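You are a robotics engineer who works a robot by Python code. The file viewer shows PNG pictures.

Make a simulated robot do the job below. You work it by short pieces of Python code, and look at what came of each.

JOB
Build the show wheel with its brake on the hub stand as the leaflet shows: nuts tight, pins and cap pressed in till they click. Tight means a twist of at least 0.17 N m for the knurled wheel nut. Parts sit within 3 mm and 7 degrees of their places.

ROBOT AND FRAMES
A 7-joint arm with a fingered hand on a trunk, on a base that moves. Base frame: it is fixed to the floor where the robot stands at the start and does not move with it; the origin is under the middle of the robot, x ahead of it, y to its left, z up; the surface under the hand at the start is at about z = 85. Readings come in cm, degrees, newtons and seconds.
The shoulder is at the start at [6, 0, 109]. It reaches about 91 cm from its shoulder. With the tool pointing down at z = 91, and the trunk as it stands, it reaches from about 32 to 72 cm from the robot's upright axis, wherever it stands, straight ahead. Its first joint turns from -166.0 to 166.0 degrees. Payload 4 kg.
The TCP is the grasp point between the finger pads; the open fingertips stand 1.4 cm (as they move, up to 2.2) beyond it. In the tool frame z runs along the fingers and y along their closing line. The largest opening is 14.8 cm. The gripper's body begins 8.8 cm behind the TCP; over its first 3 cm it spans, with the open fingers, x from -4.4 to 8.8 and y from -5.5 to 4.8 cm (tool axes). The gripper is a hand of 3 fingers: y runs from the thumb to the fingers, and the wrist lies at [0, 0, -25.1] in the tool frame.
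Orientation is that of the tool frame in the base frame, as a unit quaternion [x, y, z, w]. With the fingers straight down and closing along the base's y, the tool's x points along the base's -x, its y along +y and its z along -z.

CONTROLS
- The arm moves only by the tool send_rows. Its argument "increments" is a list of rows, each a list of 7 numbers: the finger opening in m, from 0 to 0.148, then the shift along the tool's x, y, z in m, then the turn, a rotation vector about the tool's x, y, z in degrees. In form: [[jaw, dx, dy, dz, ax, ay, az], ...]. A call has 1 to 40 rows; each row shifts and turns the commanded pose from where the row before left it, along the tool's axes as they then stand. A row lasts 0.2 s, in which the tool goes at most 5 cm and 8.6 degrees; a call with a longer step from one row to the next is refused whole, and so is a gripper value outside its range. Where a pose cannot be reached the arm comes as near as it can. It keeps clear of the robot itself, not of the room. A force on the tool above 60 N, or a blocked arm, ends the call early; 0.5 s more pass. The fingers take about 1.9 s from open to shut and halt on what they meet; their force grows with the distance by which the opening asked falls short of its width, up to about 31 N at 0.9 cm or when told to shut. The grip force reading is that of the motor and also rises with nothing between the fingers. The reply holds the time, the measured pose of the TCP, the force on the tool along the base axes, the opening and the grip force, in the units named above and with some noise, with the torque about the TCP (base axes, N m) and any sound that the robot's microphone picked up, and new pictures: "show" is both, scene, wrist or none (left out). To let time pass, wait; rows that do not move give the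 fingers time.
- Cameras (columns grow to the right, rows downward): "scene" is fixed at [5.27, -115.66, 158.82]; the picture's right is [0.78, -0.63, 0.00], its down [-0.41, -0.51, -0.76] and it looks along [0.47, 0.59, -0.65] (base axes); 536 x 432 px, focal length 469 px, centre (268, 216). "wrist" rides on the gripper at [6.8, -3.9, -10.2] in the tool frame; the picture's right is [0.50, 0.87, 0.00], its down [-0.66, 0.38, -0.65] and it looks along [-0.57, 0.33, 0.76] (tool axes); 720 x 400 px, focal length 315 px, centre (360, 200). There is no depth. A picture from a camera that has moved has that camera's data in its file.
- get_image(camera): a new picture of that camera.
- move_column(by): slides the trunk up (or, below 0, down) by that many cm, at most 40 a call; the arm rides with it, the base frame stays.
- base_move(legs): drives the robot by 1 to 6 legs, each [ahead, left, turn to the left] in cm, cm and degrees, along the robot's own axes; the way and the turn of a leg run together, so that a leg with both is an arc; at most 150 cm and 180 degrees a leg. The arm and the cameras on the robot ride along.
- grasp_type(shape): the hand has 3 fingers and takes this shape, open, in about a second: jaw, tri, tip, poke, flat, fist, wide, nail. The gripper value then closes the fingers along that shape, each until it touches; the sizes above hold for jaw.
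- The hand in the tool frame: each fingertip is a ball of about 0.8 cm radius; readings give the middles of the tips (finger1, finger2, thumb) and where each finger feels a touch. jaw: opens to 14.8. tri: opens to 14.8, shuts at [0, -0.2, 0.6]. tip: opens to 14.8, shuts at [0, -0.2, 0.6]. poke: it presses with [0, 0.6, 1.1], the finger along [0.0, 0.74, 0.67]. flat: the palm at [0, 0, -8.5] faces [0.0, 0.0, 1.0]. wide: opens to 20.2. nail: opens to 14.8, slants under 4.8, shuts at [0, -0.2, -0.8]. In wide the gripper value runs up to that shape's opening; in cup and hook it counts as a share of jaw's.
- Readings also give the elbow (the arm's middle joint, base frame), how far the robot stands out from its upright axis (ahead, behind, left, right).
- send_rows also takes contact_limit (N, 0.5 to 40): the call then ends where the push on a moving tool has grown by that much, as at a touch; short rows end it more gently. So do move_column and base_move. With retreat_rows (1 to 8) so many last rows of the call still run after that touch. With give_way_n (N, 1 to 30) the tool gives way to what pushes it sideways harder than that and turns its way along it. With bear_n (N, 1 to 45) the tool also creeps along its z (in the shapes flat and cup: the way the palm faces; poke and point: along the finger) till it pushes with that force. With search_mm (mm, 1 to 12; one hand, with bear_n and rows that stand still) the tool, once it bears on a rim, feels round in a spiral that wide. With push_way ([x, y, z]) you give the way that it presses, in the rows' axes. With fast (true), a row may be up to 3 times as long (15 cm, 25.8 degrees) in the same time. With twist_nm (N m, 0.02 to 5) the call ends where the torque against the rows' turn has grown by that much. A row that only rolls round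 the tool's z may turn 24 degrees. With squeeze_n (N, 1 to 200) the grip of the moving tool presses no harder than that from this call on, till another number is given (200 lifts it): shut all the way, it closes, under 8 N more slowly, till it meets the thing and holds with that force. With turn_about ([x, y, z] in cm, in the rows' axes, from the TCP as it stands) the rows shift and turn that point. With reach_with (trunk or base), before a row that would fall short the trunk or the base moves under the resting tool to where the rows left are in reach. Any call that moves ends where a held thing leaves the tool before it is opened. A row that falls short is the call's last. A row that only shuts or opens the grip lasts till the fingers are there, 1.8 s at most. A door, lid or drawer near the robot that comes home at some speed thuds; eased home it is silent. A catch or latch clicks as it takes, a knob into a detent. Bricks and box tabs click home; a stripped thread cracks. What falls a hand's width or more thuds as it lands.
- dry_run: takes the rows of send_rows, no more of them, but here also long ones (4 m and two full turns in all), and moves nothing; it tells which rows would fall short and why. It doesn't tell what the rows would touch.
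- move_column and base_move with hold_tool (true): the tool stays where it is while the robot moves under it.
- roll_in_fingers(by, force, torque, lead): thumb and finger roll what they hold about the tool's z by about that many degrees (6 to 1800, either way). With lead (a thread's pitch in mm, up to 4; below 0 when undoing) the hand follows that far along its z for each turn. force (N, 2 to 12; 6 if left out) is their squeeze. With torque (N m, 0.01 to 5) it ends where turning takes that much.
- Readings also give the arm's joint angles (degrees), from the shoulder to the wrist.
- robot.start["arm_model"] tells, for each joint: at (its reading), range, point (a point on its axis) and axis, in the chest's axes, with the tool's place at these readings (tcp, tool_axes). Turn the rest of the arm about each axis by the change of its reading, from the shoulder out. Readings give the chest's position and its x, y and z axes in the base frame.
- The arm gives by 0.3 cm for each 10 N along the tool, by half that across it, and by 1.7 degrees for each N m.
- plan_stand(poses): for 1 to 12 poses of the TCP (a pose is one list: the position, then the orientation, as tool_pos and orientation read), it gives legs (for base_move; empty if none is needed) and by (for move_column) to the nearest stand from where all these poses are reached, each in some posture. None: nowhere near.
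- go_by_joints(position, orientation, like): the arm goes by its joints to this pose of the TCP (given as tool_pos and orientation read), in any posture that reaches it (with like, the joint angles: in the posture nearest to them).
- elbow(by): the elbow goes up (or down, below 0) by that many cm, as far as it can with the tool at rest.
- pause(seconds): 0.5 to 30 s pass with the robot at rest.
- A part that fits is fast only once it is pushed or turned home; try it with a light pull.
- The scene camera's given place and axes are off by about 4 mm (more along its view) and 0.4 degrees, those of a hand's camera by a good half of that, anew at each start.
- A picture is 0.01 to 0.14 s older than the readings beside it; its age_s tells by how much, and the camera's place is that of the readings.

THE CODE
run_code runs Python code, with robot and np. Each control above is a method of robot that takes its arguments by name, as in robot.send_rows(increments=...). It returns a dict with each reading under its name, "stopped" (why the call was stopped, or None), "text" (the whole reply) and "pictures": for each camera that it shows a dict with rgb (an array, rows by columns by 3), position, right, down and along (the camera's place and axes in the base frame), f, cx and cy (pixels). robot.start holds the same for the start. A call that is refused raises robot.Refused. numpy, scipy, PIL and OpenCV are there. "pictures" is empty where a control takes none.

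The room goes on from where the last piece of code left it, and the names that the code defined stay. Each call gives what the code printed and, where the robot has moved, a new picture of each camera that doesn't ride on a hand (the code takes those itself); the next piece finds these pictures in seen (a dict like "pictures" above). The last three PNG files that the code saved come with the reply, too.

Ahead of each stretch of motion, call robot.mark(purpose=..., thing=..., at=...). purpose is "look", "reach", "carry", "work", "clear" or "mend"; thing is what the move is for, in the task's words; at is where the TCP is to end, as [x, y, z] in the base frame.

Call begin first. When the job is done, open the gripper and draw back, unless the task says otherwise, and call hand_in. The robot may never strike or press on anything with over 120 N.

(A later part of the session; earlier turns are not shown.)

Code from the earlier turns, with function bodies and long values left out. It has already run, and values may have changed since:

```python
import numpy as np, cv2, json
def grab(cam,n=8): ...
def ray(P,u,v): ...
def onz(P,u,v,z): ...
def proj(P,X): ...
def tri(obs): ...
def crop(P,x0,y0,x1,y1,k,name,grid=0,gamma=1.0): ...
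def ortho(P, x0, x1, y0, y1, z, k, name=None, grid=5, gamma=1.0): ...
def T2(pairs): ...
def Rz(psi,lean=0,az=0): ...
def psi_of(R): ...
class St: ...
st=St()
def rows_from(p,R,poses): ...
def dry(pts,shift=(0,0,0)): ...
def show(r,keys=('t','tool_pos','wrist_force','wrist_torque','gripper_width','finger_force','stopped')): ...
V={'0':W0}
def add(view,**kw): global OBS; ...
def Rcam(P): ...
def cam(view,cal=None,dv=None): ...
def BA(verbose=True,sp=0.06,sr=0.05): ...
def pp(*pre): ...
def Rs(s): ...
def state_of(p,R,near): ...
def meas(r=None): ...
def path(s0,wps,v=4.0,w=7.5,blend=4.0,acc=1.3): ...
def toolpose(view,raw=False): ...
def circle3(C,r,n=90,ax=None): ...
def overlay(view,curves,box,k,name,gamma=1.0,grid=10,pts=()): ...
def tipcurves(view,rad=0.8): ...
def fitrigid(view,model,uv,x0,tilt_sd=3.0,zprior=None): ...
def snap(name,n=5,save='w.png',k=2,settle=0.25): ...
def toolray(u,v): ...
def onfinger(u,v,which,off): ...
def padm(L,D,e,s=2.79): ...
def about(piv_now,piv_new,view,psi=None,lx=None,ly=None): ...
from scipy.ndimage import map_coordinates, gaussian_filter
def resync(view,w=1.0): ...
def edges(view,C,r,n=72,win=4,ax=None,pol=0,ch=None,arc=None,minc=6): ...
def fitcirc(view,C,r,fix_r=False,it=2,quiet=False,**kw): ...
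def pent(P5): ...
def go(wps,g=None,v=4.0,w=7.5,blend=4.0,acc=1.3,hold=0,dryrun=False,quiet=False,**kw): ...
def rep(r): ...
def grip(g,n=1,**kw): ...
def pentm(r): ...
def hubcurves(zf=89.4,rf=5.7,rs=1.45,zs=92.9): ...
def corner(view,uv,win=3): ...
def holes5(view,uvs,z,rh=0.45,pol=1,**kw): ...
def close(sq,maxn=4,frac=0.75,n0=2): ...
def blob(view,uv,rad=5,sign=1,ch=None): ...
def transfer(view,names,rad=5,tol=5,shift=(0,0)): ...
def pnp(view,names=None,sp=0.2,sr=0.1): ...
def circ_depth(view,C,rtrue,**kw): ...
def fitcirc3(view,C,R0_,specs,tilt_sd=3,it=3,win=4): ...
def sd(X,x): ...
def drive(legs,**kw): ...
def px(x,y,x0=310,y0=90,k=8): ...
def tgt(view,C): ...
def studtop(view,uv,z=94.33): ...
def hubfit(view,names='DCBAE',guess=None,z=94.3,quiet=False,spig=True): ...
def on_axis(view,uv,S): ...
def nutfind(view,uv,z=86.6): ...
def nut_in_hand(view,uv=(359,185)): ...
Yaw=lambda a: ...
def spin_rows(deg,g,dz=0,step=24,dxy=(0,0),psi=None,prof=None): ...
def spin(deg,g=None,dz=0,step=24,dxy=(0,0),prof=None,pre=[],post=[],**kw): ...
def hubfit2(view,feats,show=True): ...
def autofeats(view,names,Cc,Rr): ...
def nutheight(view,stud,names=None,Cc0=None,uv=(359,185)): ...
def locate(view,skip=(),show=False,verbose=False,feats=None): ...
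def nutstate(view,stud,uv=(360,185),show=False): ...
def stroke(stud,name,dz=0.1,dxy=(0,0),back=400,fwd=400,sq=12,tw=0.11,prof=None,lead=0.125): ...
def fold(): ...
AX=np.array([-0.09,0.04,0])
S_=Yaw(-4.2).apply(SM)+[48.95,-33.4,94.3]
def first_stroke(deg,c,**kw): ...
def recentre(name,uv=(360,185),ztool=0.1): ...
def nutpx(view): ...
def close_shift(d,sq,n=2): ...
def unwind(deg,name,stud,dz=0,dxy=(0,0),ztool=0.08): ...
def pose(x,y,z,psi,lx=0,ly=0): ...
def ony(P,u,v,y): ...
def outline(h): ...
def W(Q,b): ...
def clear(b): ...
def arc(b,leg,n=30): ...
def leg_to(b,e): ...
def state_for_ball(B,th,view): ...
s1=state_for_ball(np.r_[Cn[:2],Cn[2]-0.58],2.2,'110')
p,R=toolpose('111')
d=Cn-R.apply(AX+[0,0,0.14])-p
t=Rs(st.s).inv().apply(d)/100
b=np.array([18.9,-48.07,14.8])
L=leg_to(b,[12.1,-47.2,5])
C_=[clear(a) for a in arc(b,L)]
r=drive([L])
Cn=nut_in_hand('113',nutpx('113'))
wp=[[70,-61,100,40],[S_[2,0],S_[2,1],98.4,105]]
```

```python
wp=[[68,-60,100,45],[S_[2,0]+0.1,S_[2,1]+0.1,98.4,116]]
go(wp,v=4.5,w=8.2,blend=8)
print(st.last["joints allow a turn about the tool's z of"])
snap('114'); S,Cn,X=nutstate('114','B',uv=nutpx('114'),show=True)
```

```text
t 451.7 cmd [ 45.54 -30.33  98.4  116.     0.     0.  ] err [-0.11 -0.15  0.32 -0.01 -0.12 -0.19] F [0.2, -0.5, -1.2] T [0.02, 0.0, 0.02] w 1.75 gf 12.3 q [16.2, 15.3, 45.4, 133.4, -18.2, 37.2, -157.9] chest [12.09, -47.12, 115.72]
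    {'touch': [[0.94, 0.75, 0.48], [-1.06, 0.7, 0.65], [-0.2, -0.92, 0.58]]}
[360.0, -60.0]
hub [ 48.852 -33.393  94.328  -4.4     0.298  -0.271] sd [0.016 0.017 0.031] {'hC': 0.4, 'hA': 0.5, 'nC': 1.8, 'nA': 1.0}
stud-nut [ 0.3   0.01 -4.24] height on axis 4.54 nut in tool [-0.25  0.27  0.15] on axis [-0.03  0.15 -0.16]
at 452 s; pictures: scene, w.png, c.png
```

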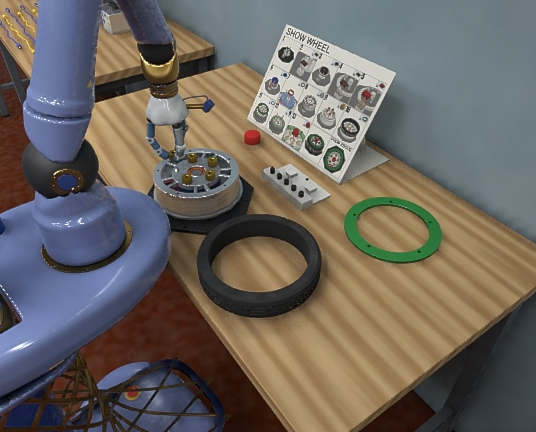

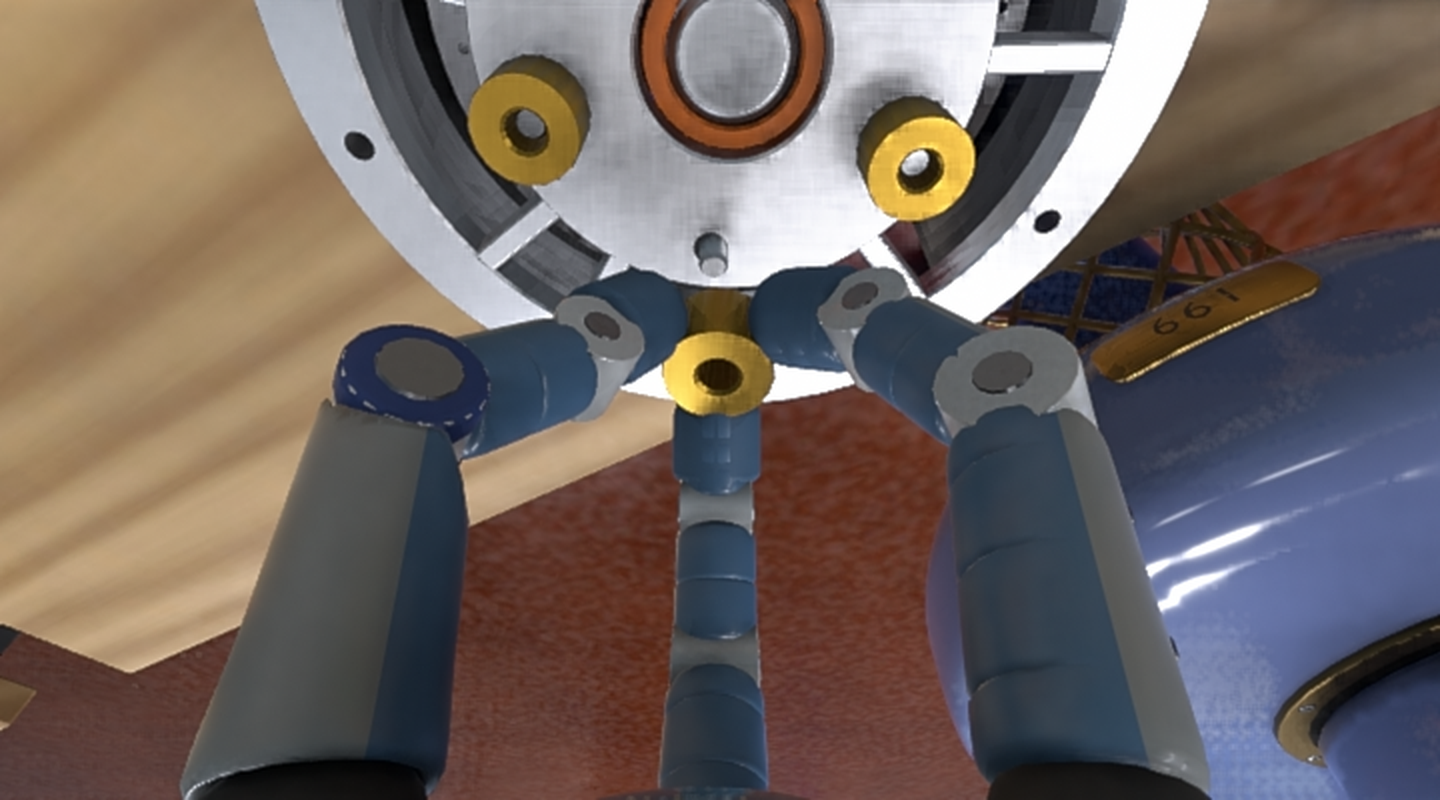

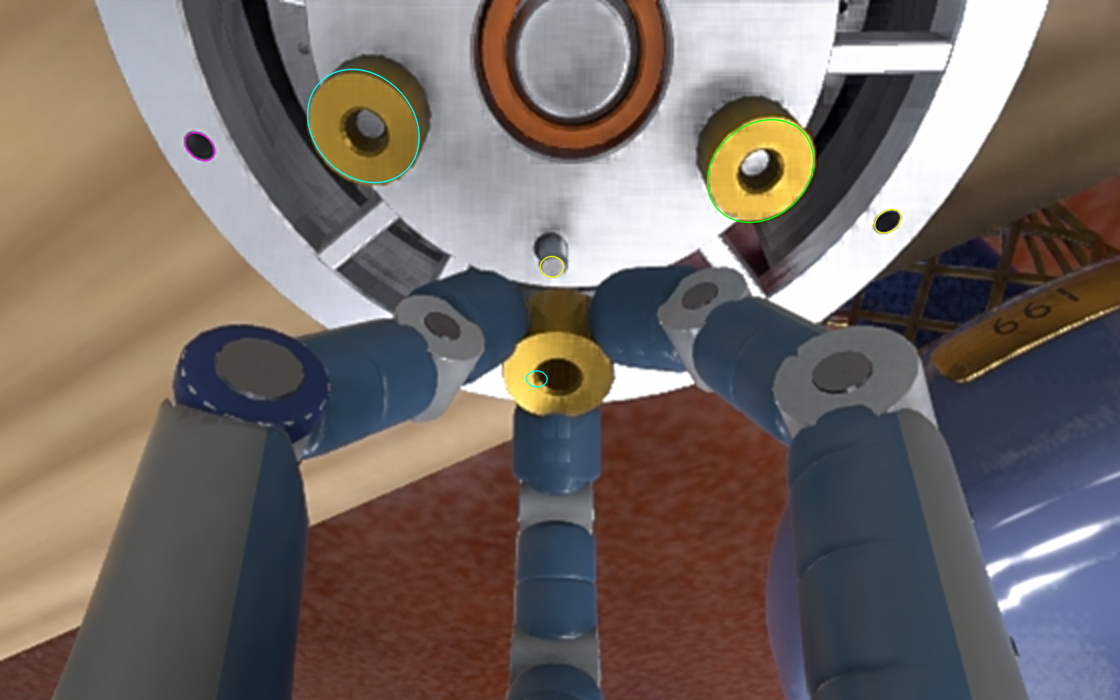

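```python
d=S-Cn; x,y,z=st.s[0]+d[0],st.s[1]+d[1],st.s[2]+d[2]
go([[x,y,z+2.7],[x,y,z+1.95]],v=1.2,acc=0.7,blend=0.5)
snap('115',save=None); S,Cn,X=nutstate('115','B',uv=nutpx('115'),show=True)
print(robot.dry_run(increments=[[0,0,0,0.009,0,0,0]]+spin_rows(395,0,0.12)[0])['text'])
```

```text
t 452.8 cmd [ 45.84 -30.33  96.11 116.     0.     0.  ] err [-0.21  0.1   0.29 -0.17 -0.16 -0.04] F [-0.2, 0.4, -0.2] T [0.01, 0.0, 0.0] w 1.75 gf 11.5 q [12.7, 19.6, 42.0, 133.7, -23.5, 33.8, -153.3] chest [12.09, -47.12, 115.72]
    {'touch': [[0.88, 0.76, 0.46], [-0.94, 0.63, 0.69], [-0.26, -1.08, 0.56]]}
hub [ 48.912 -33.419  94.288  -4.532   0.046  -0.5  ] sd [0.017 0.021 0.031] {'hC': 0.7, 'hA': 0.2, 'nC': 1.1}
stud-nut [-0.04 -0.11 -1.96] height on axis 2.00 nut in tool [-0.23  0.26  0.11] on axis [-0.21  0.25  0.07]
every row is in reach
fingertips at the last pose, as now bent (base frame): [[44.7, -31.5, 94.9], [45.1, -28.7, 94.8], [47.3, -30.5, 94.8]]
at 453 s; pictures: scene, c.png
```

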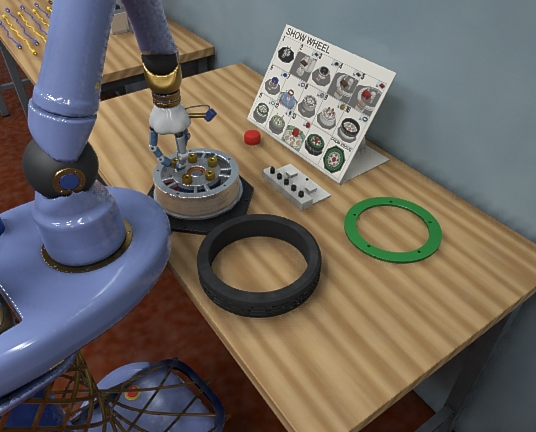

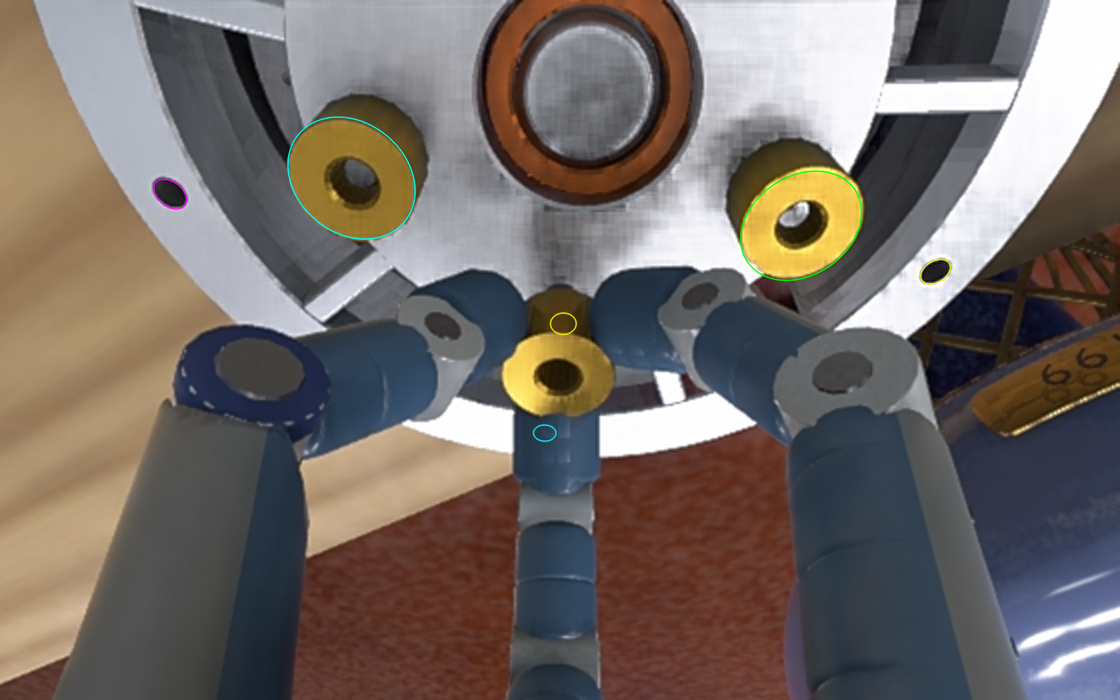

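```python
d=S-Cn; x,y,z=st.s[0]+d[0],st.s[1]+d[1],st.s[2]+d[2]
r=go([[x,y,z+1.8],[x,y,z+1.1]],v=0.3,acc=0.3,blend=0.05,contact_limit=6)
snap('116',save=None); S,Cn,X=nutstate('116','B',uv=nutpx('116'))
p,R=toolpose('116'); c=R.inv().apply(Cn-p)-AX; print(c)
if not r['stopped'] and Cn[2]-S[2]<1.35:
    robot.mark(purpose='work',thing='wheel nut 5',at=[S[0],S[1],95.0])
    r=first_stroke(390,c,bear_n=3,twist_nm=0.12)
    snap('117'); Cn=nut_in_hand('117',nutpx('117'))
```

```text
t 453.9 cmd [ 45.8  -30.44  95.25 116.     0.     0.  ] err [-0.09  0.02  0.3  -0.17 -0.19  0.12] F [-1.3, -0.5, -1.0] T [0.01, 0.0, 0.01] w 1.77 gf 11.5 q [11.5, 21.0, 40.5, 134.1, -25.4, 32.3, -151.7] chest [12.07, -47.13, 115.72]
    {'touch': [[0.83, 0.8, 0.49], [-1.12, 0.8, 0.61], [-0.24, -0.95, 0.6]]}
hub [ 48.924 -33.421  94.329  -4.36   -0.047   0.038] sd [0.025 0.031 0.023] {'hC': 0.0, 'hA': 0.0}
stud-nut [ 0.08  0.06 -1.1 ] height on axis 1.14 nut in tool [-0.21  0.31  0.07] on axis [-0.18  0.3   0.03]
[-0.117  0.272  0.066]
t 458.0 turned 390 [45.67, -30.56, 95.39] F [-2.4, 2.0, 3.1] T [0.04, 0.04, 0.02] tips r [1.71 1.88 1.43] [-77.2, 29.2, -59.7, 134.5, 43.3, 38.0, 173.7] None [20.0, -360.0] []
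nut in tool [-0.223  0.334  0.031]
at 458 s; pictures: scene, w.png
```

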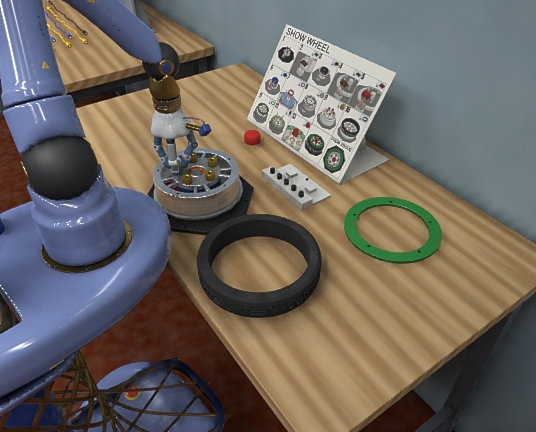

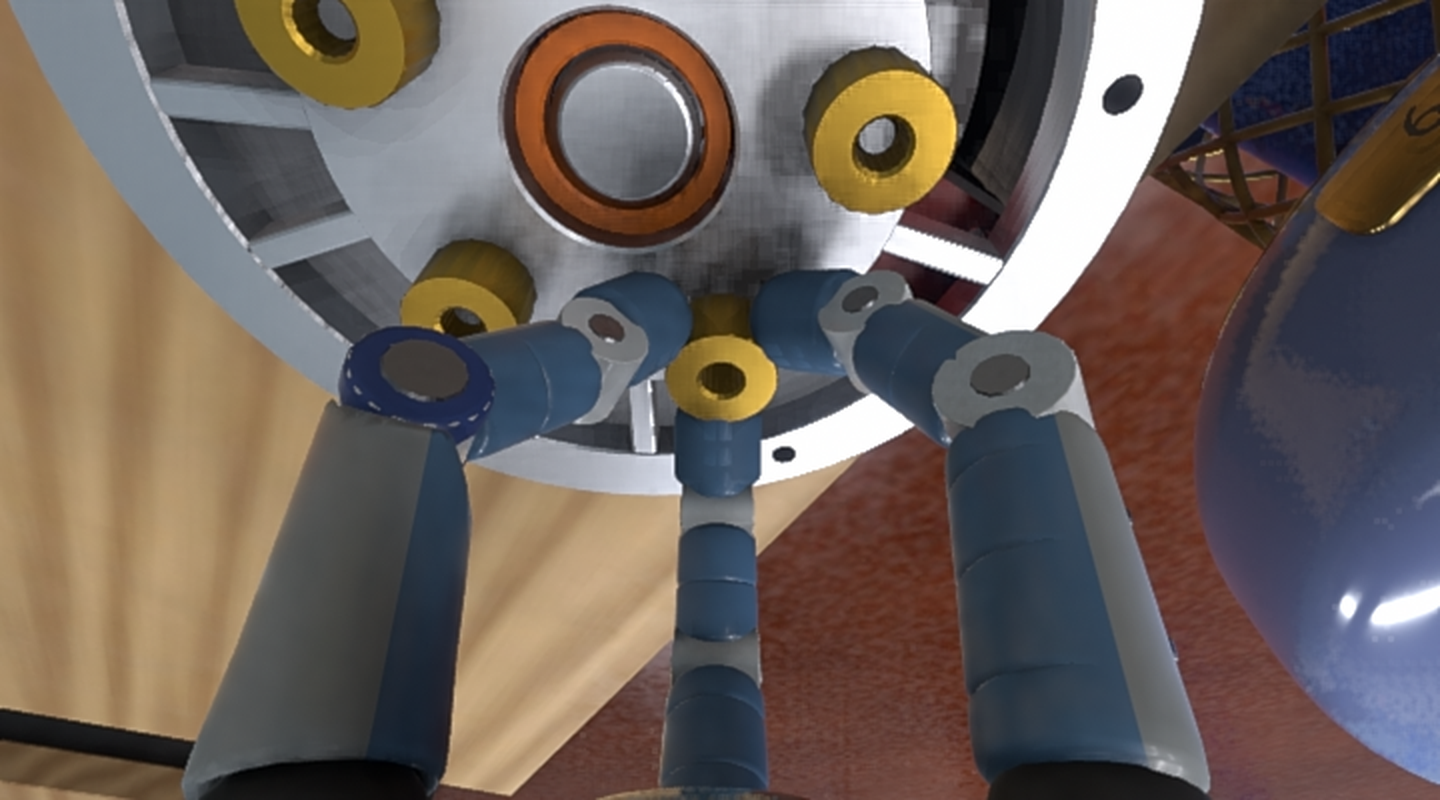

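```python
p,R=toolpose('117'); d0=R.apply([-0.13,0.29,0]); print(d0)
d=unwind(410,'118','B',dz=0.0,dxy=(d0[0]*0.9,d0[1]*0.9))
def close2(d,sq):
    d=d*(np.abs(d)>0.08)
    r=close_shift(d,sq,n=1 if not d.any() else 2)
    if r['finger_force']<0.5*sq: r=grip(0,n=1)
assert np.linalg.norm(d)<0.5
close2(d*[1,1,0.5],11)
r=spin(410,g=0,dz=0.12,twist_nm=0.11)
if not r['stopped']:
    d=unwind(410,'119','B'); assert np.linalg.norm(d)<0.5
    close2(d*[1,1,0.7],11)
    r=spin(410,g=0,dz=0.13,twist_nm=0.11)
    if not r['stopped']:
        d=unwind(410,'120','B'); crop(V['120'],290,110,430,230,7,'c.png',grid=10)
```

```text
[-0.28  0.15 -0.  ]
t 464.1 turned -410 psi 136 pos [45.46, -30.24, 95.14] F [-0.3, -0.1, -0.5] T [0.0, 0.0, -0.03] w 2.97 gf 0.1 tips r [2.33 2.32 2.24] q [11.4, 21.4, 41.0, 134.7, -27.4, 31.7, -170.0]  ["joints allow a turn about the tool's z of: [360.0, -40.0]"]
nut in tool [-0.034  0.091 -0.207]
hub [ 48.91  -33.422  94.337  -4.64   -0.217  -0.534] sd [0.024 0.018 0.053] {'hC': 0.5, 'hB': 0.3, 'nC': 0.9}
stud-nut [-0.03  0.09 -1.01] height on axis 0.95 nut in tool [-0.03  0.09 -0.21] on axis [-0.08  0.12 -0.15]
shift [ 0.005 -0.075  0.287]
closed t 465.0 [45.44, -30.35, 95.4] F [-0.4, -0.6, -0.2] T [0.03, 0.0, -0.01] gf 11.2 tips r [1.78 1.69 1.91]
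t 469.3 turned 410 psi -274 pos [45.33, -30.44, 95.24] F [1.8, -1.4, 0.7] T [0.01, -0.03, -0.01] w 1.95 gf 9.4 tips r [1.6  1.64 1.8 ] q [-79.2, 30.6, -61.6, 134.6, 45.0, 39.3, 172.8]  ["joints allow a turn about the tool's z of: [20.0, -360.0]"]
t 474.4 turned -410 psi 136 pos [45.41, -30.36, 95.3] F [-0.5, -0.5, 0.3] T [-0.02, -0.03, 0.01] w 3.05 gf 0.0 tips r [2.2  2.27 2.28] q [8.4, 20.5, 37.6, 134.4, -24.4, 31.7, -172.5]  ["joints allow a turn about the tool's z of: [360.0, -40.0]"]
nut in tool [0.009 0.116 0.042]
hub [ 48.698 -33.501  94.402  -4.682  -0.2    -0.316] sd [0.022 0.018 0.051] {'hC': 0.5, 'hB': 0.2, 'nC': 0.8}
stud-nut [-0.03  0.09 -0.89] height on axis 0.83 nut in tool [0.01 0.12 0.04] on axis [-0.03  0.14  0.1 ]
shift [ 0.019 -0.123  0.039]
closed t 475.3 [45.53, -30.45, 95.27] F [0.2, 0.8, 0.7] T [-0.01, 0.03, -0.01] gf 7.4 tips r [1.67 1.89 1.9 ]
t 479.7 turned 410 psi -274 pos [45.25, -30.6, 95.22] F [0.9, -1.0, 0.5] T [-0.02, 0.01, 0.02] w 1.7 gf 7.7 tips r [1.47 1.88 1.71] q [-80.8, 32.7, -64.3, 134.9, 48.2, 40.7, 169.1]  ["joints allow a turn about the tool's z of: [20.0, -360.0]"]
t 485.0 turned -410 psi 136 pos [45.42, -30.39, 95.08] F [0.0, 0.1, -0.4] T [-0.01, 0.03, 0.03] w 2.72 gf 0.0 tips r [2.29 2.2  2.16] q [9.1, 20.6, 38.1, 135.0, -25.5, 30.9, -171.7]  ["joints allow a turn about the tool's z of: [360.0, -40.0]"]
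nut in tool [-0.09  -0.028 -0.037]
hub [ 48.83  -33.408  94.575  -4.592  -0.165  -0.374] sd [0.023 0.018 0.05 ] {'hC': 0.5, 'hB': 0.2, 'nC': 0.8}
stud-nut [-0.03  0.1  -0.75] height on axis 0.68 nut in tool [-0.09 -0.03 -0.04] on axis [-0.14 -0.    0.03]
shift [0.047 0.049 0.117]
at 485 s; pictures: scene, c.png
```

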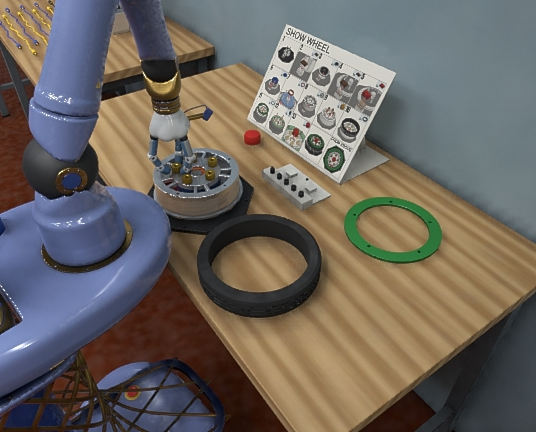

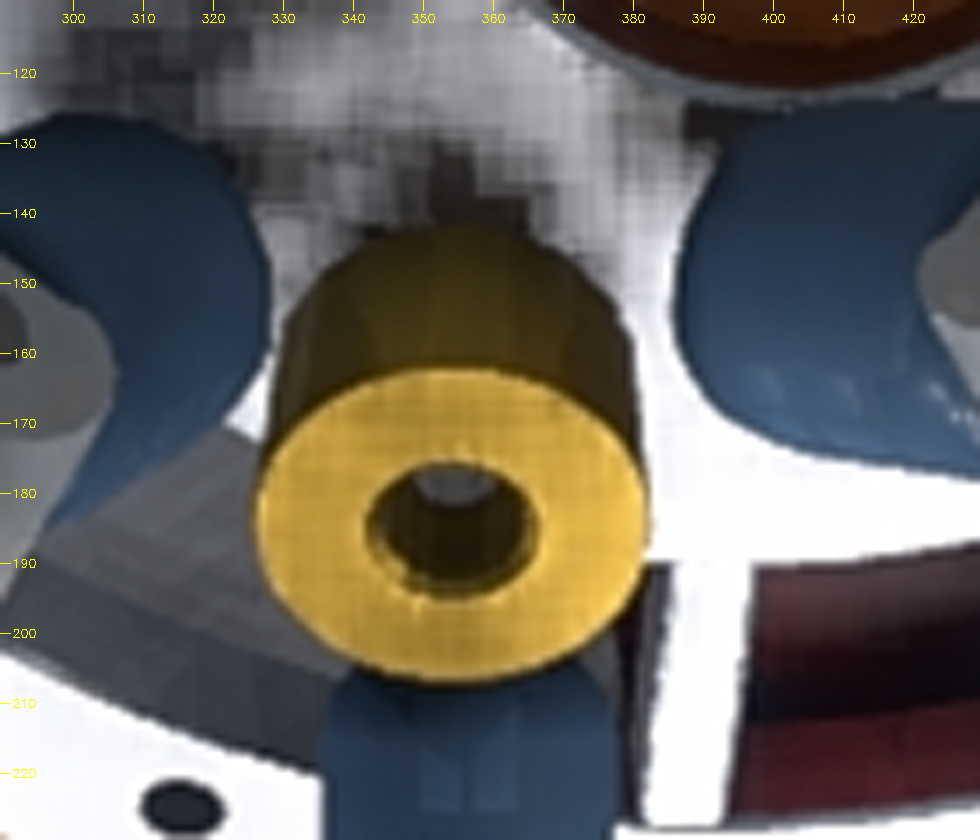

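```python
close_shift(np.array([0.04,0.04,0.06]),16)
r=spin(410,g=0,dz=0.12,prof=[12]+[24]*9+[20,16,14,12]+[10]*8+[8]*5,twist_nm=0.235)
print(r['text']); snap('121'); nut_in_hand('121',nutpx('121'))
```

```text
closed t 486.2 [45.47, -30.34, 95.08] F [0.9, 1.7, -0.7] T [0.0, -0.04, 0.02] gf 11.5 tips r [1.63 1.77 1.64]
t 491.2 turned 361 psi -225 pos [45.76, -30.39, 94.88] F [1.1, -1.3, 0.6] T [-0.05, 0.04, 0.23] w 1.61 gf 15.5 tips r [1.31 1.52 1.4 ] q [-63.8, 22.5, -43.0, 134.8, 29.9, 31.8, 137.4] stopped in row 22: the torque grew by the amount asked; the commanded pose is now the measured one ["joints allow a turn about the tool's z of: [70.0, -360.0]"]
t: 491.2
tool_pos: [45.76, -30.39, 94.88]
orientation: [0.923, -0.384, -0.001, -0.002]
wrist_force: [1.1, -1.3, 0.6]
wrist_torque: [-0.05, 0.04, 0.23]
gripper_width: 1.61
finger_force: 15.5
shape: tip
fingertips: [[1.28, 0.28, 0.55], [-1.05, 1.1, 0.44], [-0.01, -1.4, 0.46]]
touch: [[0.99, 0.42, 0.55], [-1.0, 0.82, 0.7], [0.0, -1.03, 0.46]]
joint angles: [-63.8, 22.5, -43.0, 134.8, 29.9, 31.8, 137.4]
elbow: [26.04, -33.28, 145.91]
joints allow a turn about the tool's z of: [70.0, -360.0]
trunk travel left (down, up): [-59.2, -0.2]
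robot x, y, heading: [12.1, -47.02, 5.0]
stands out: [45.2, 31.3, 30.5, 28.8]
chest position: [12.11, -47.12, 115.73]
chest axes: [[0.9959, 0.0902, -0.0003], [-0.0902, 0.9959, -0.0001], [0.0003, 0.0001, 1.0]]
stopped in row 22: the torque grew by the amount asked; the commanded pose is now the measured one
nut in tool [-0.149  0.141 -0.065]
at 491 s; pictures: scene, w.png
```

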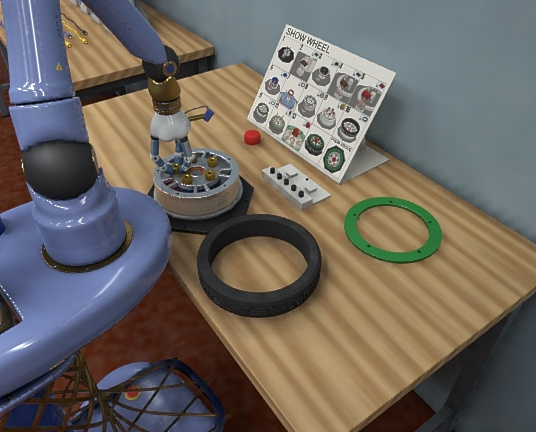

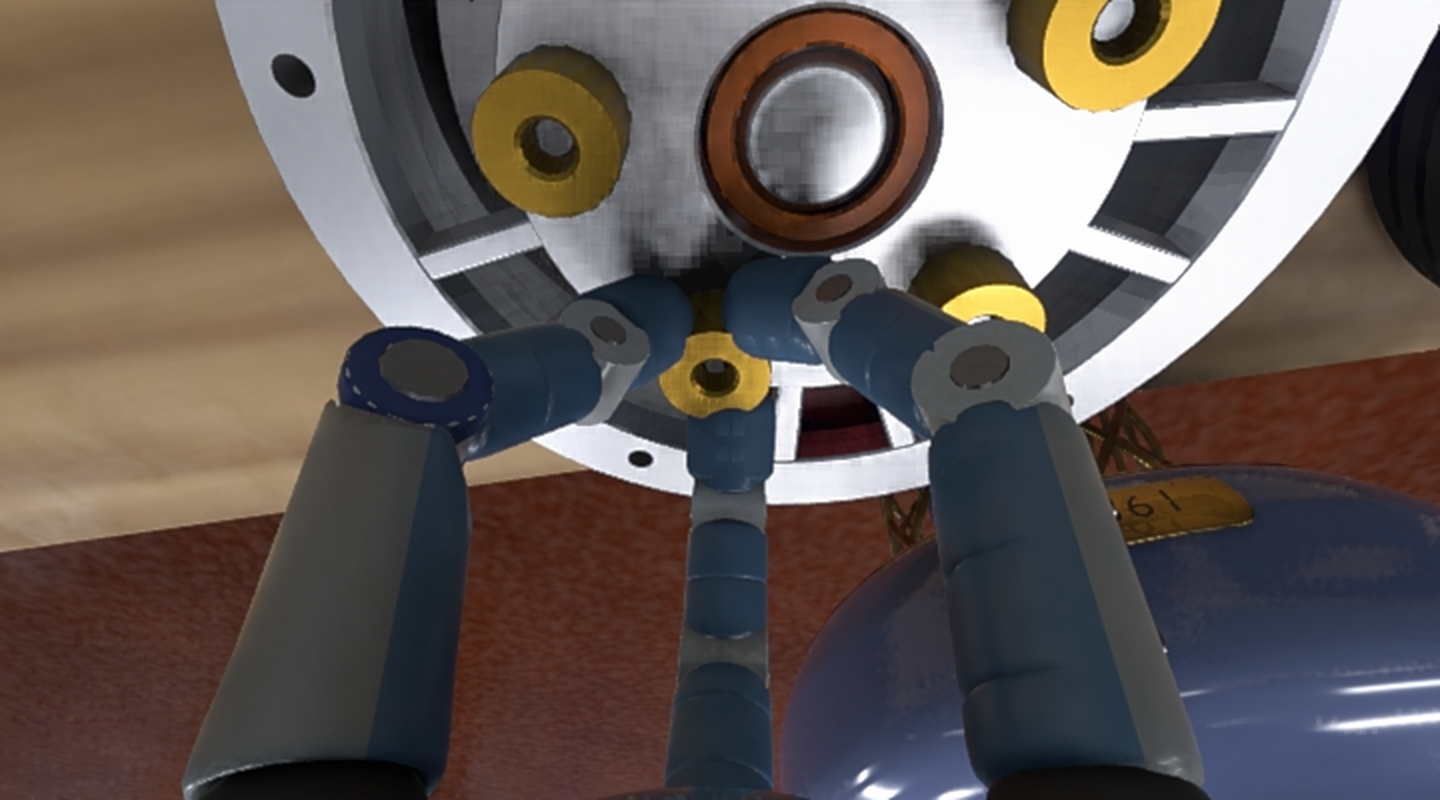

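```python
NUTS=set('CADEB'); st.s[:3]=r['tool_pos']
robot.mark(purpose='clear',thing='wheel nut 5',at=[45.8,-30.4,100])
r=robot.send_rows(increments=[[0.030,0,0,0,0,0,0]]+[[0.030,0,0,-z/100,0,0,0] for z in (0.8,1.6)]); st.last=r; st.g=3.0; st.s[2]+=2.4; rep(r)
fold()
robot.mark(purpose='reach',thing='tyre',at=[45.8,-62,89])
go([[46.5,-31.5,101,-215,0,0],[51,-48,102,-120],[46,-62,99,-30]],g=[6,14.8,14.8],v=4,w=18,blend=[2.5,7],fast=True)
r=robot.grasp_type(shape='wide'); st.last=r; st.g=20.2; rep(r); print(r['fingertips'])
snap('122')
```

```text
t 493.1 cmd [  45.76  -30.39   97.28 -225.18    0.      0.  ] err [-0.32  0.05  0.27 -0.21  0.15  0.06] F [-0.8, -0.3, -0.4] T [-0.01, 0.02, 0.02] w 3.09 gf 0.0 q [-68.8, 18.2, -48.0, 134.2, 23.8, 35.5, 143.2] chest [12.1, -47.11, 115.72]
t 496.4 cmd [ 46. -62.  99. -30.   0.   0.] err [ 0.15 -0.03 -0.06 -0.13  0.09  0.33] F [0.4, 0.2, 0.1] T [-0.04, 0.0, -0.01] w 14.8 gf 0.0 q [5.2, 12.7, -31.4, 132.9, 11.6, 36.8, -100.0] chest [12.07, -47.13, 115.72]
t 497.3 cmd [ 46. -62.  99. -30.   0.   0.] err [ 0.18 -0.02 -0.05 -0.27  0.17  0.19] F [0.4, -0.3, -0.4] T [0.01, 0.01, -0.03] w 20.03 gf 0.1 q [5.0, 12.7, -31.4, 133.0, 11.5, 36.7, -99.7] chest [12.09, -47.13, 115.72]
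[[9.52, 5.54, -1.11], [-9.47, 5.48, -1.2], [-0.07, -10.79, -1.22]]
at 497 s; pictures: scene, w.png
```

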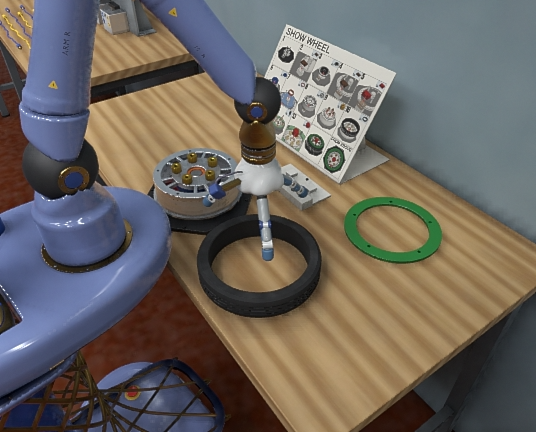

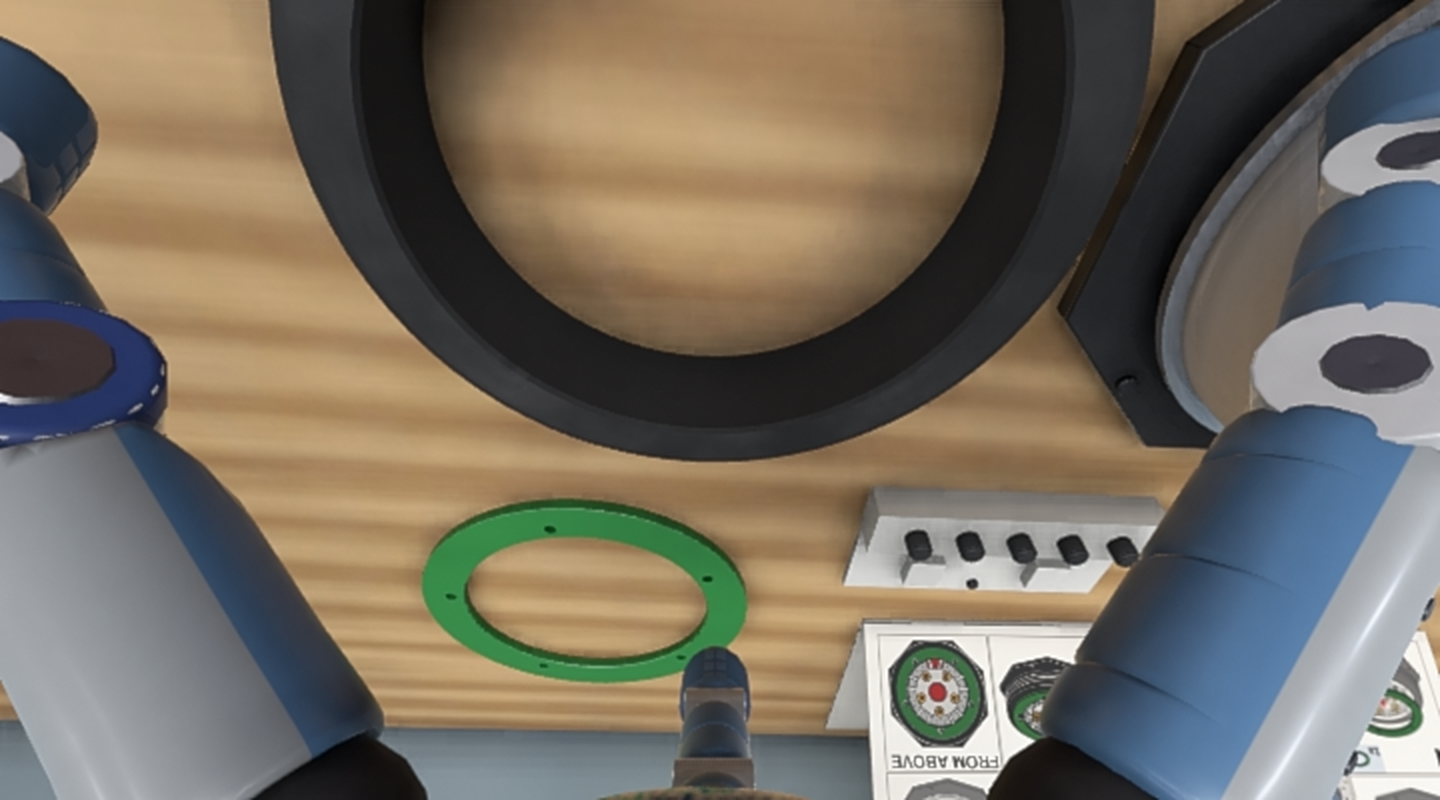

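```python
C1,r1=fitcirc('122',[45.8,-62,85.2],10.25,win=5,it=3,arc=[(-100,100)],pol=-1)
P=cam('122'); 
def prof(view,u0,v0,u1,v1,n=60):
    im=cam(view)['f32'].mean(2); t=np.linspace(0,1,n); return np.round(map_coordinates(im,[v0+(v1-v0)*t,u0+(u1-u0)*t],order=1),0)
crop(V['122'],120,0,380,240,4,'c.png',grid=10,gamma=0.45)
for z in (90.2,90.4,90.6,90.8):
    print(z,[round(float(np.linalg.norm(onz(P,*uv,z)[:2]-C1[:2])),2) for uv in [(181,30),(176,30),(135.5,20),(358,213.5),(358,230.5),(532,30),(537.5,30),(577,20)]])
crop(V['S13'],185,200,335,330,6,'d.png',grid=10,gamma=0.5)
```

```text
circ [ 45.96  -62.087  85.2  ] r 10.356 n 40 mad 0.005
90.2 [10.29, 10.55, 12.57, 10.27, 12.35, 10.29, 10.58, 12.59]
90.4 [10.21, 10.47, 12.47, 10.08, 12.14, 10.21, 10.5, 12.48]
90.6 [10.14, 10.39, 12.37, 9.89, 11.92, 10.14, 10.41, 12.38]
90.8 [10.06, 10.31, 12.26, 9.7, 11.71, 10.06, 10.33, 12.28]
at 497 s; pictures: c.png, d.png
```

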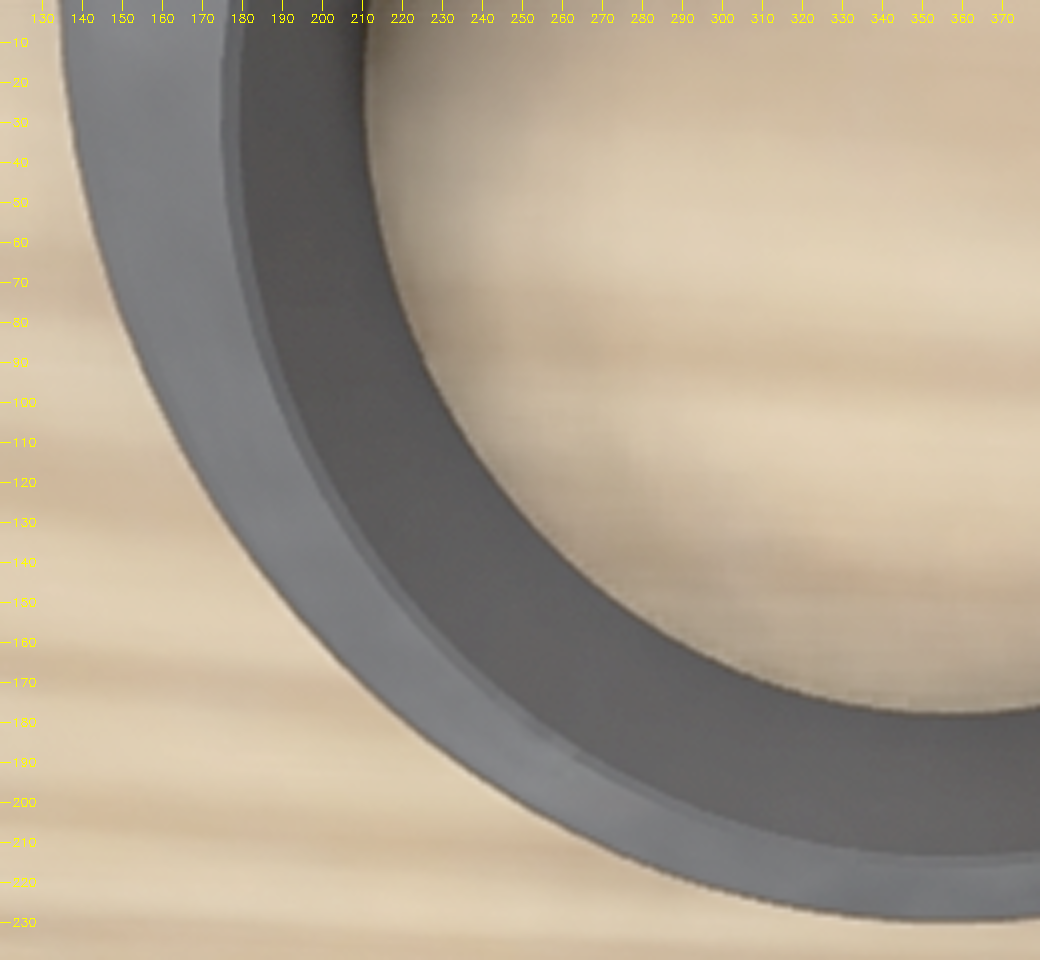

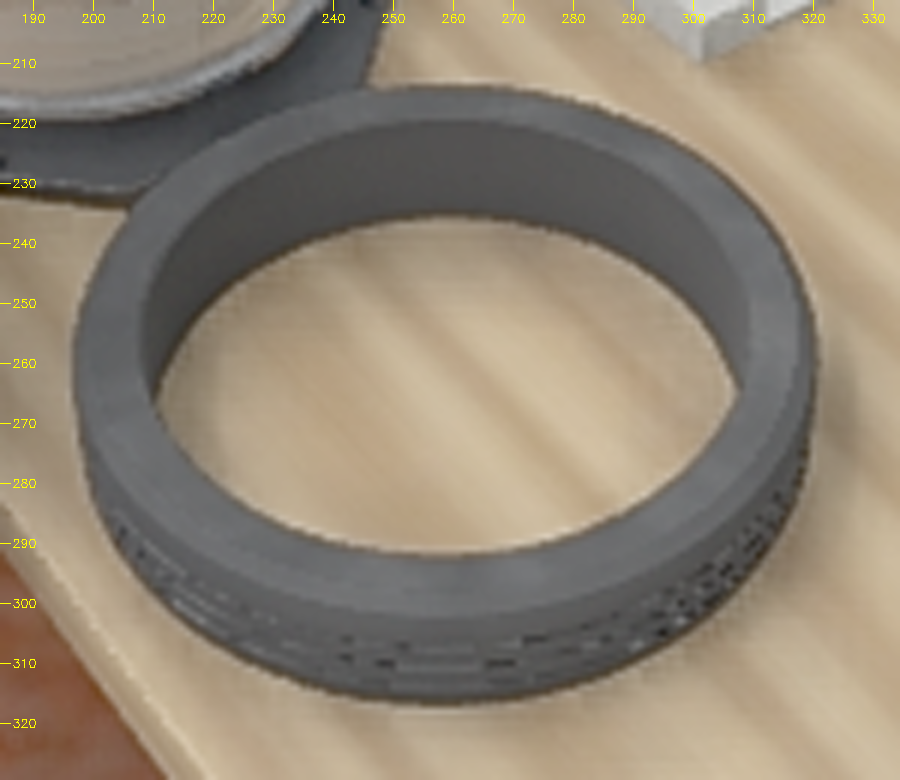

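```python
p,R=toolpose('122'); Ct=np.array([45.87,-62.09,90.4]); T=st.s[:3]+(Ct-R.apply(AX)-p); print(T)
r=go([[T[0],T[1],95],[T[0],T[1],T[2]-0.6]],g=16,v=2.0,acc=0.7,blend=1); print(r['fingertips'],np.round([np.hypot(t[0],t[1]) for t in r['fingertips']],2))
snap('123'); V['S14']=grab('scene',6); crop(V['S14'],185,180,335,330,6,'d.png',grid=10,gamma=0.6)
```

```text
[ 45.756 -61.959  90.241]
t 499.1 cmd [ 45.76 -61.96  89.64 -30.     0.     0.  ] err [ 0.02 -0.18 -0.16 -0.27  0.06  0.22] F [-0.7, -0.7, 0.6] T [-0.01, -0.05, -0.03] w 16.0 gf 0.1 q [16.0, 28.0, -20.5, 135.5, 28.9, 20.5, -116.2] chest [12.09, -47.13, 115.7]
[[7.59, 4.38, 0.24], [-7.55, 4.38, 0.29], [0.01, -8.85, 0.18]] [8.76 8.73 8.85]
at 499 s; pictures: scene, w.png, d.png
```

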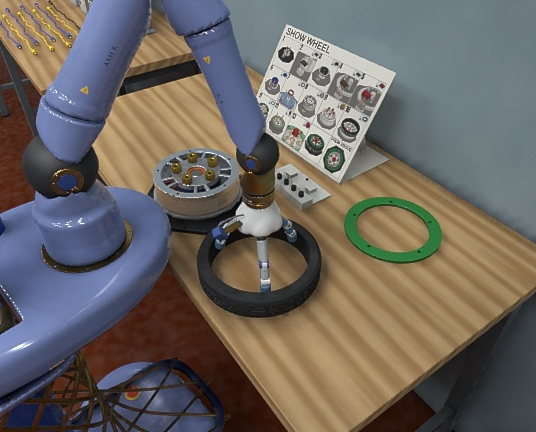

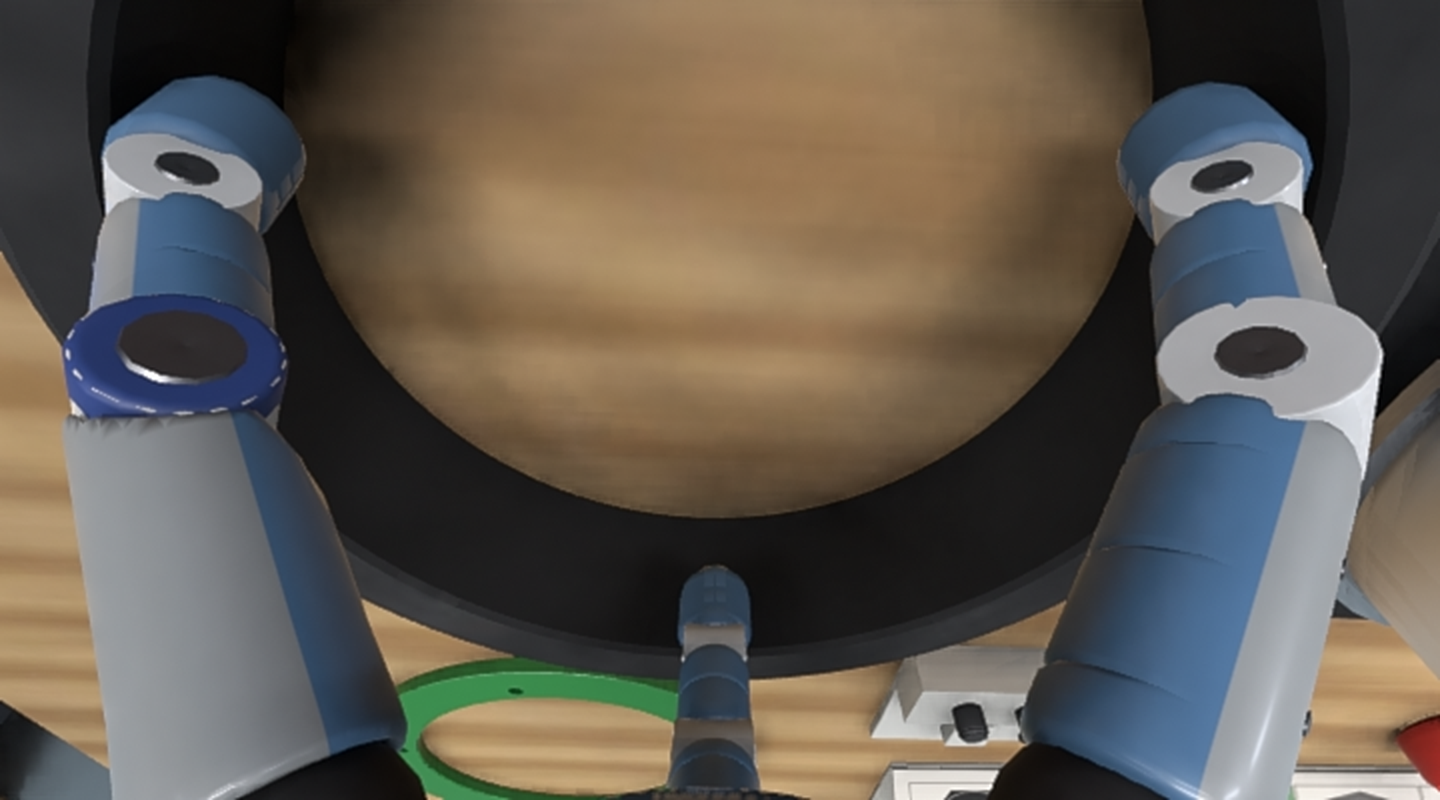

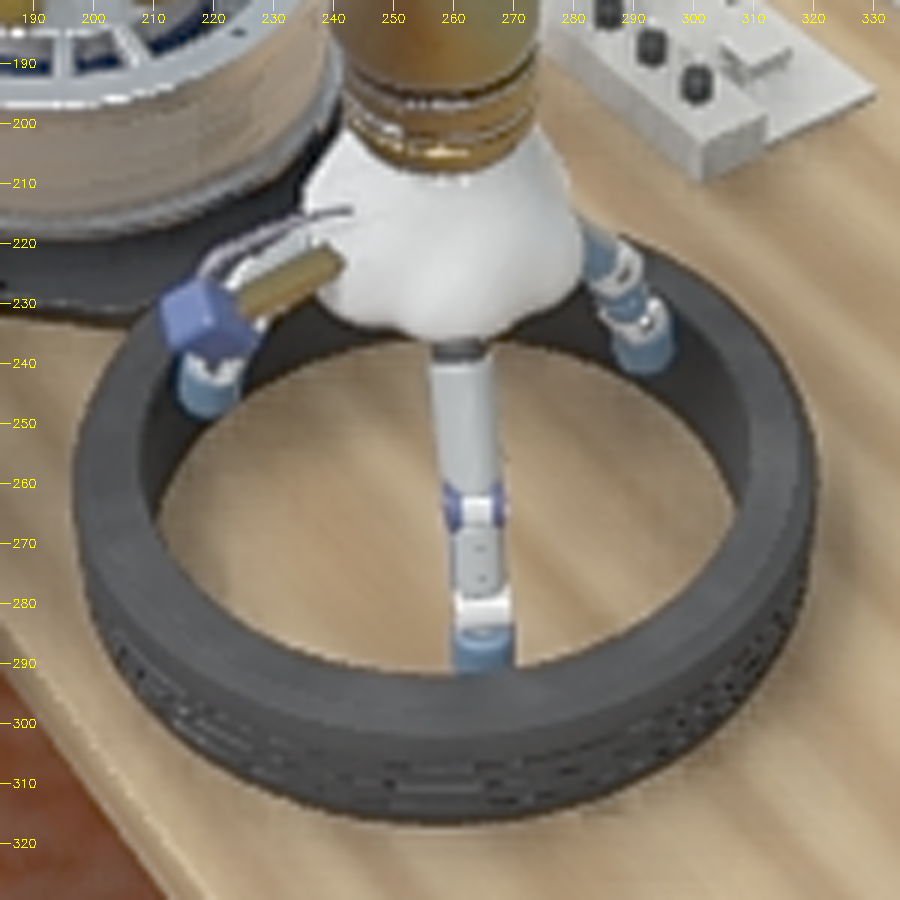

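```python
C1,r1=fitcirc('123',[45.87,-62.09,85.45],10.27,win=6,it=3,arc=[(-40,40),(-100,-85),(85,100)],pol=-1); p,R=toolpose('123'); d=C1-R.apply(AX)-p; print(d)
t=Rs(st.s).inv().apply([d[0],d[1],-0.7])/100
rows=[[0.166,*(t/2),0,0,0],[0.171,*(t/2),0,0,0],[0.186,0,0,0,0,0,0],[0.186,0,0,0,0,0,0],[0.186,0,0,0,0,0,0]]
r=robot.send_rows(increments=rows,squeeze_n=31); st.last=r; st.g=18.6; st.s[:3]+=[d[0],d[1],-0.7]; print(r['text'],np.round([np.hypot(t[0],t[1]) for t in r['fingertips']],2))
snap('124')
```

```text
circ [ 45.691 -62.119  85.45 ] r 10.063 n 22 mad 0.009
[-0.148  0.158 -4.038]
t: 501.2
tool_pos: [45.8, -61.92, 88.86]
orientation: [0.262, 0.965, 0.003, 0.001]
wrist_force: [-0.5, 0.6, -2.6]
mean force: [0.68, 0.68, -2.5]
wrist_torque: [0.1, -0.11, 0.0]
gripper_width: 18.05
finger_force: 0.0
shape: wide
fingertips: [[8.24, 4.67, -0.32], [-8.36, 4.8, -0.39], [-0.04, -9.5, -0.35]]
touch: [[8.7, 5.41, 0.21], [-8.89, 5.52, 0.12], [0.35, -10.33, -0.47]]
joint angles: [17.7, 29.0, -18.6, 135.7, 30.2, 19.0, -117.5]
elbow: [36.95, -51.57, 143.48]
joints allow a turn about the tool's z of: [330.0, -150.0]
trunk travel left (down, up): [-59.2, -0.2]
robot x, y, heading: [12.09, -47.01, 5.0]
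stands out: [42.8, 31.3, 30.5, 28.8]
chest position: [12.11, -47.13, 115.7]
chest axes: [[0.9959, 0.0903, -0.0002], [-0.0903, 0.9959, 0.0], [0.0002, 0.0, 1.0]] [9.47 9.64 9.5 ]
at 501 s; pictures: scene, w.png
```

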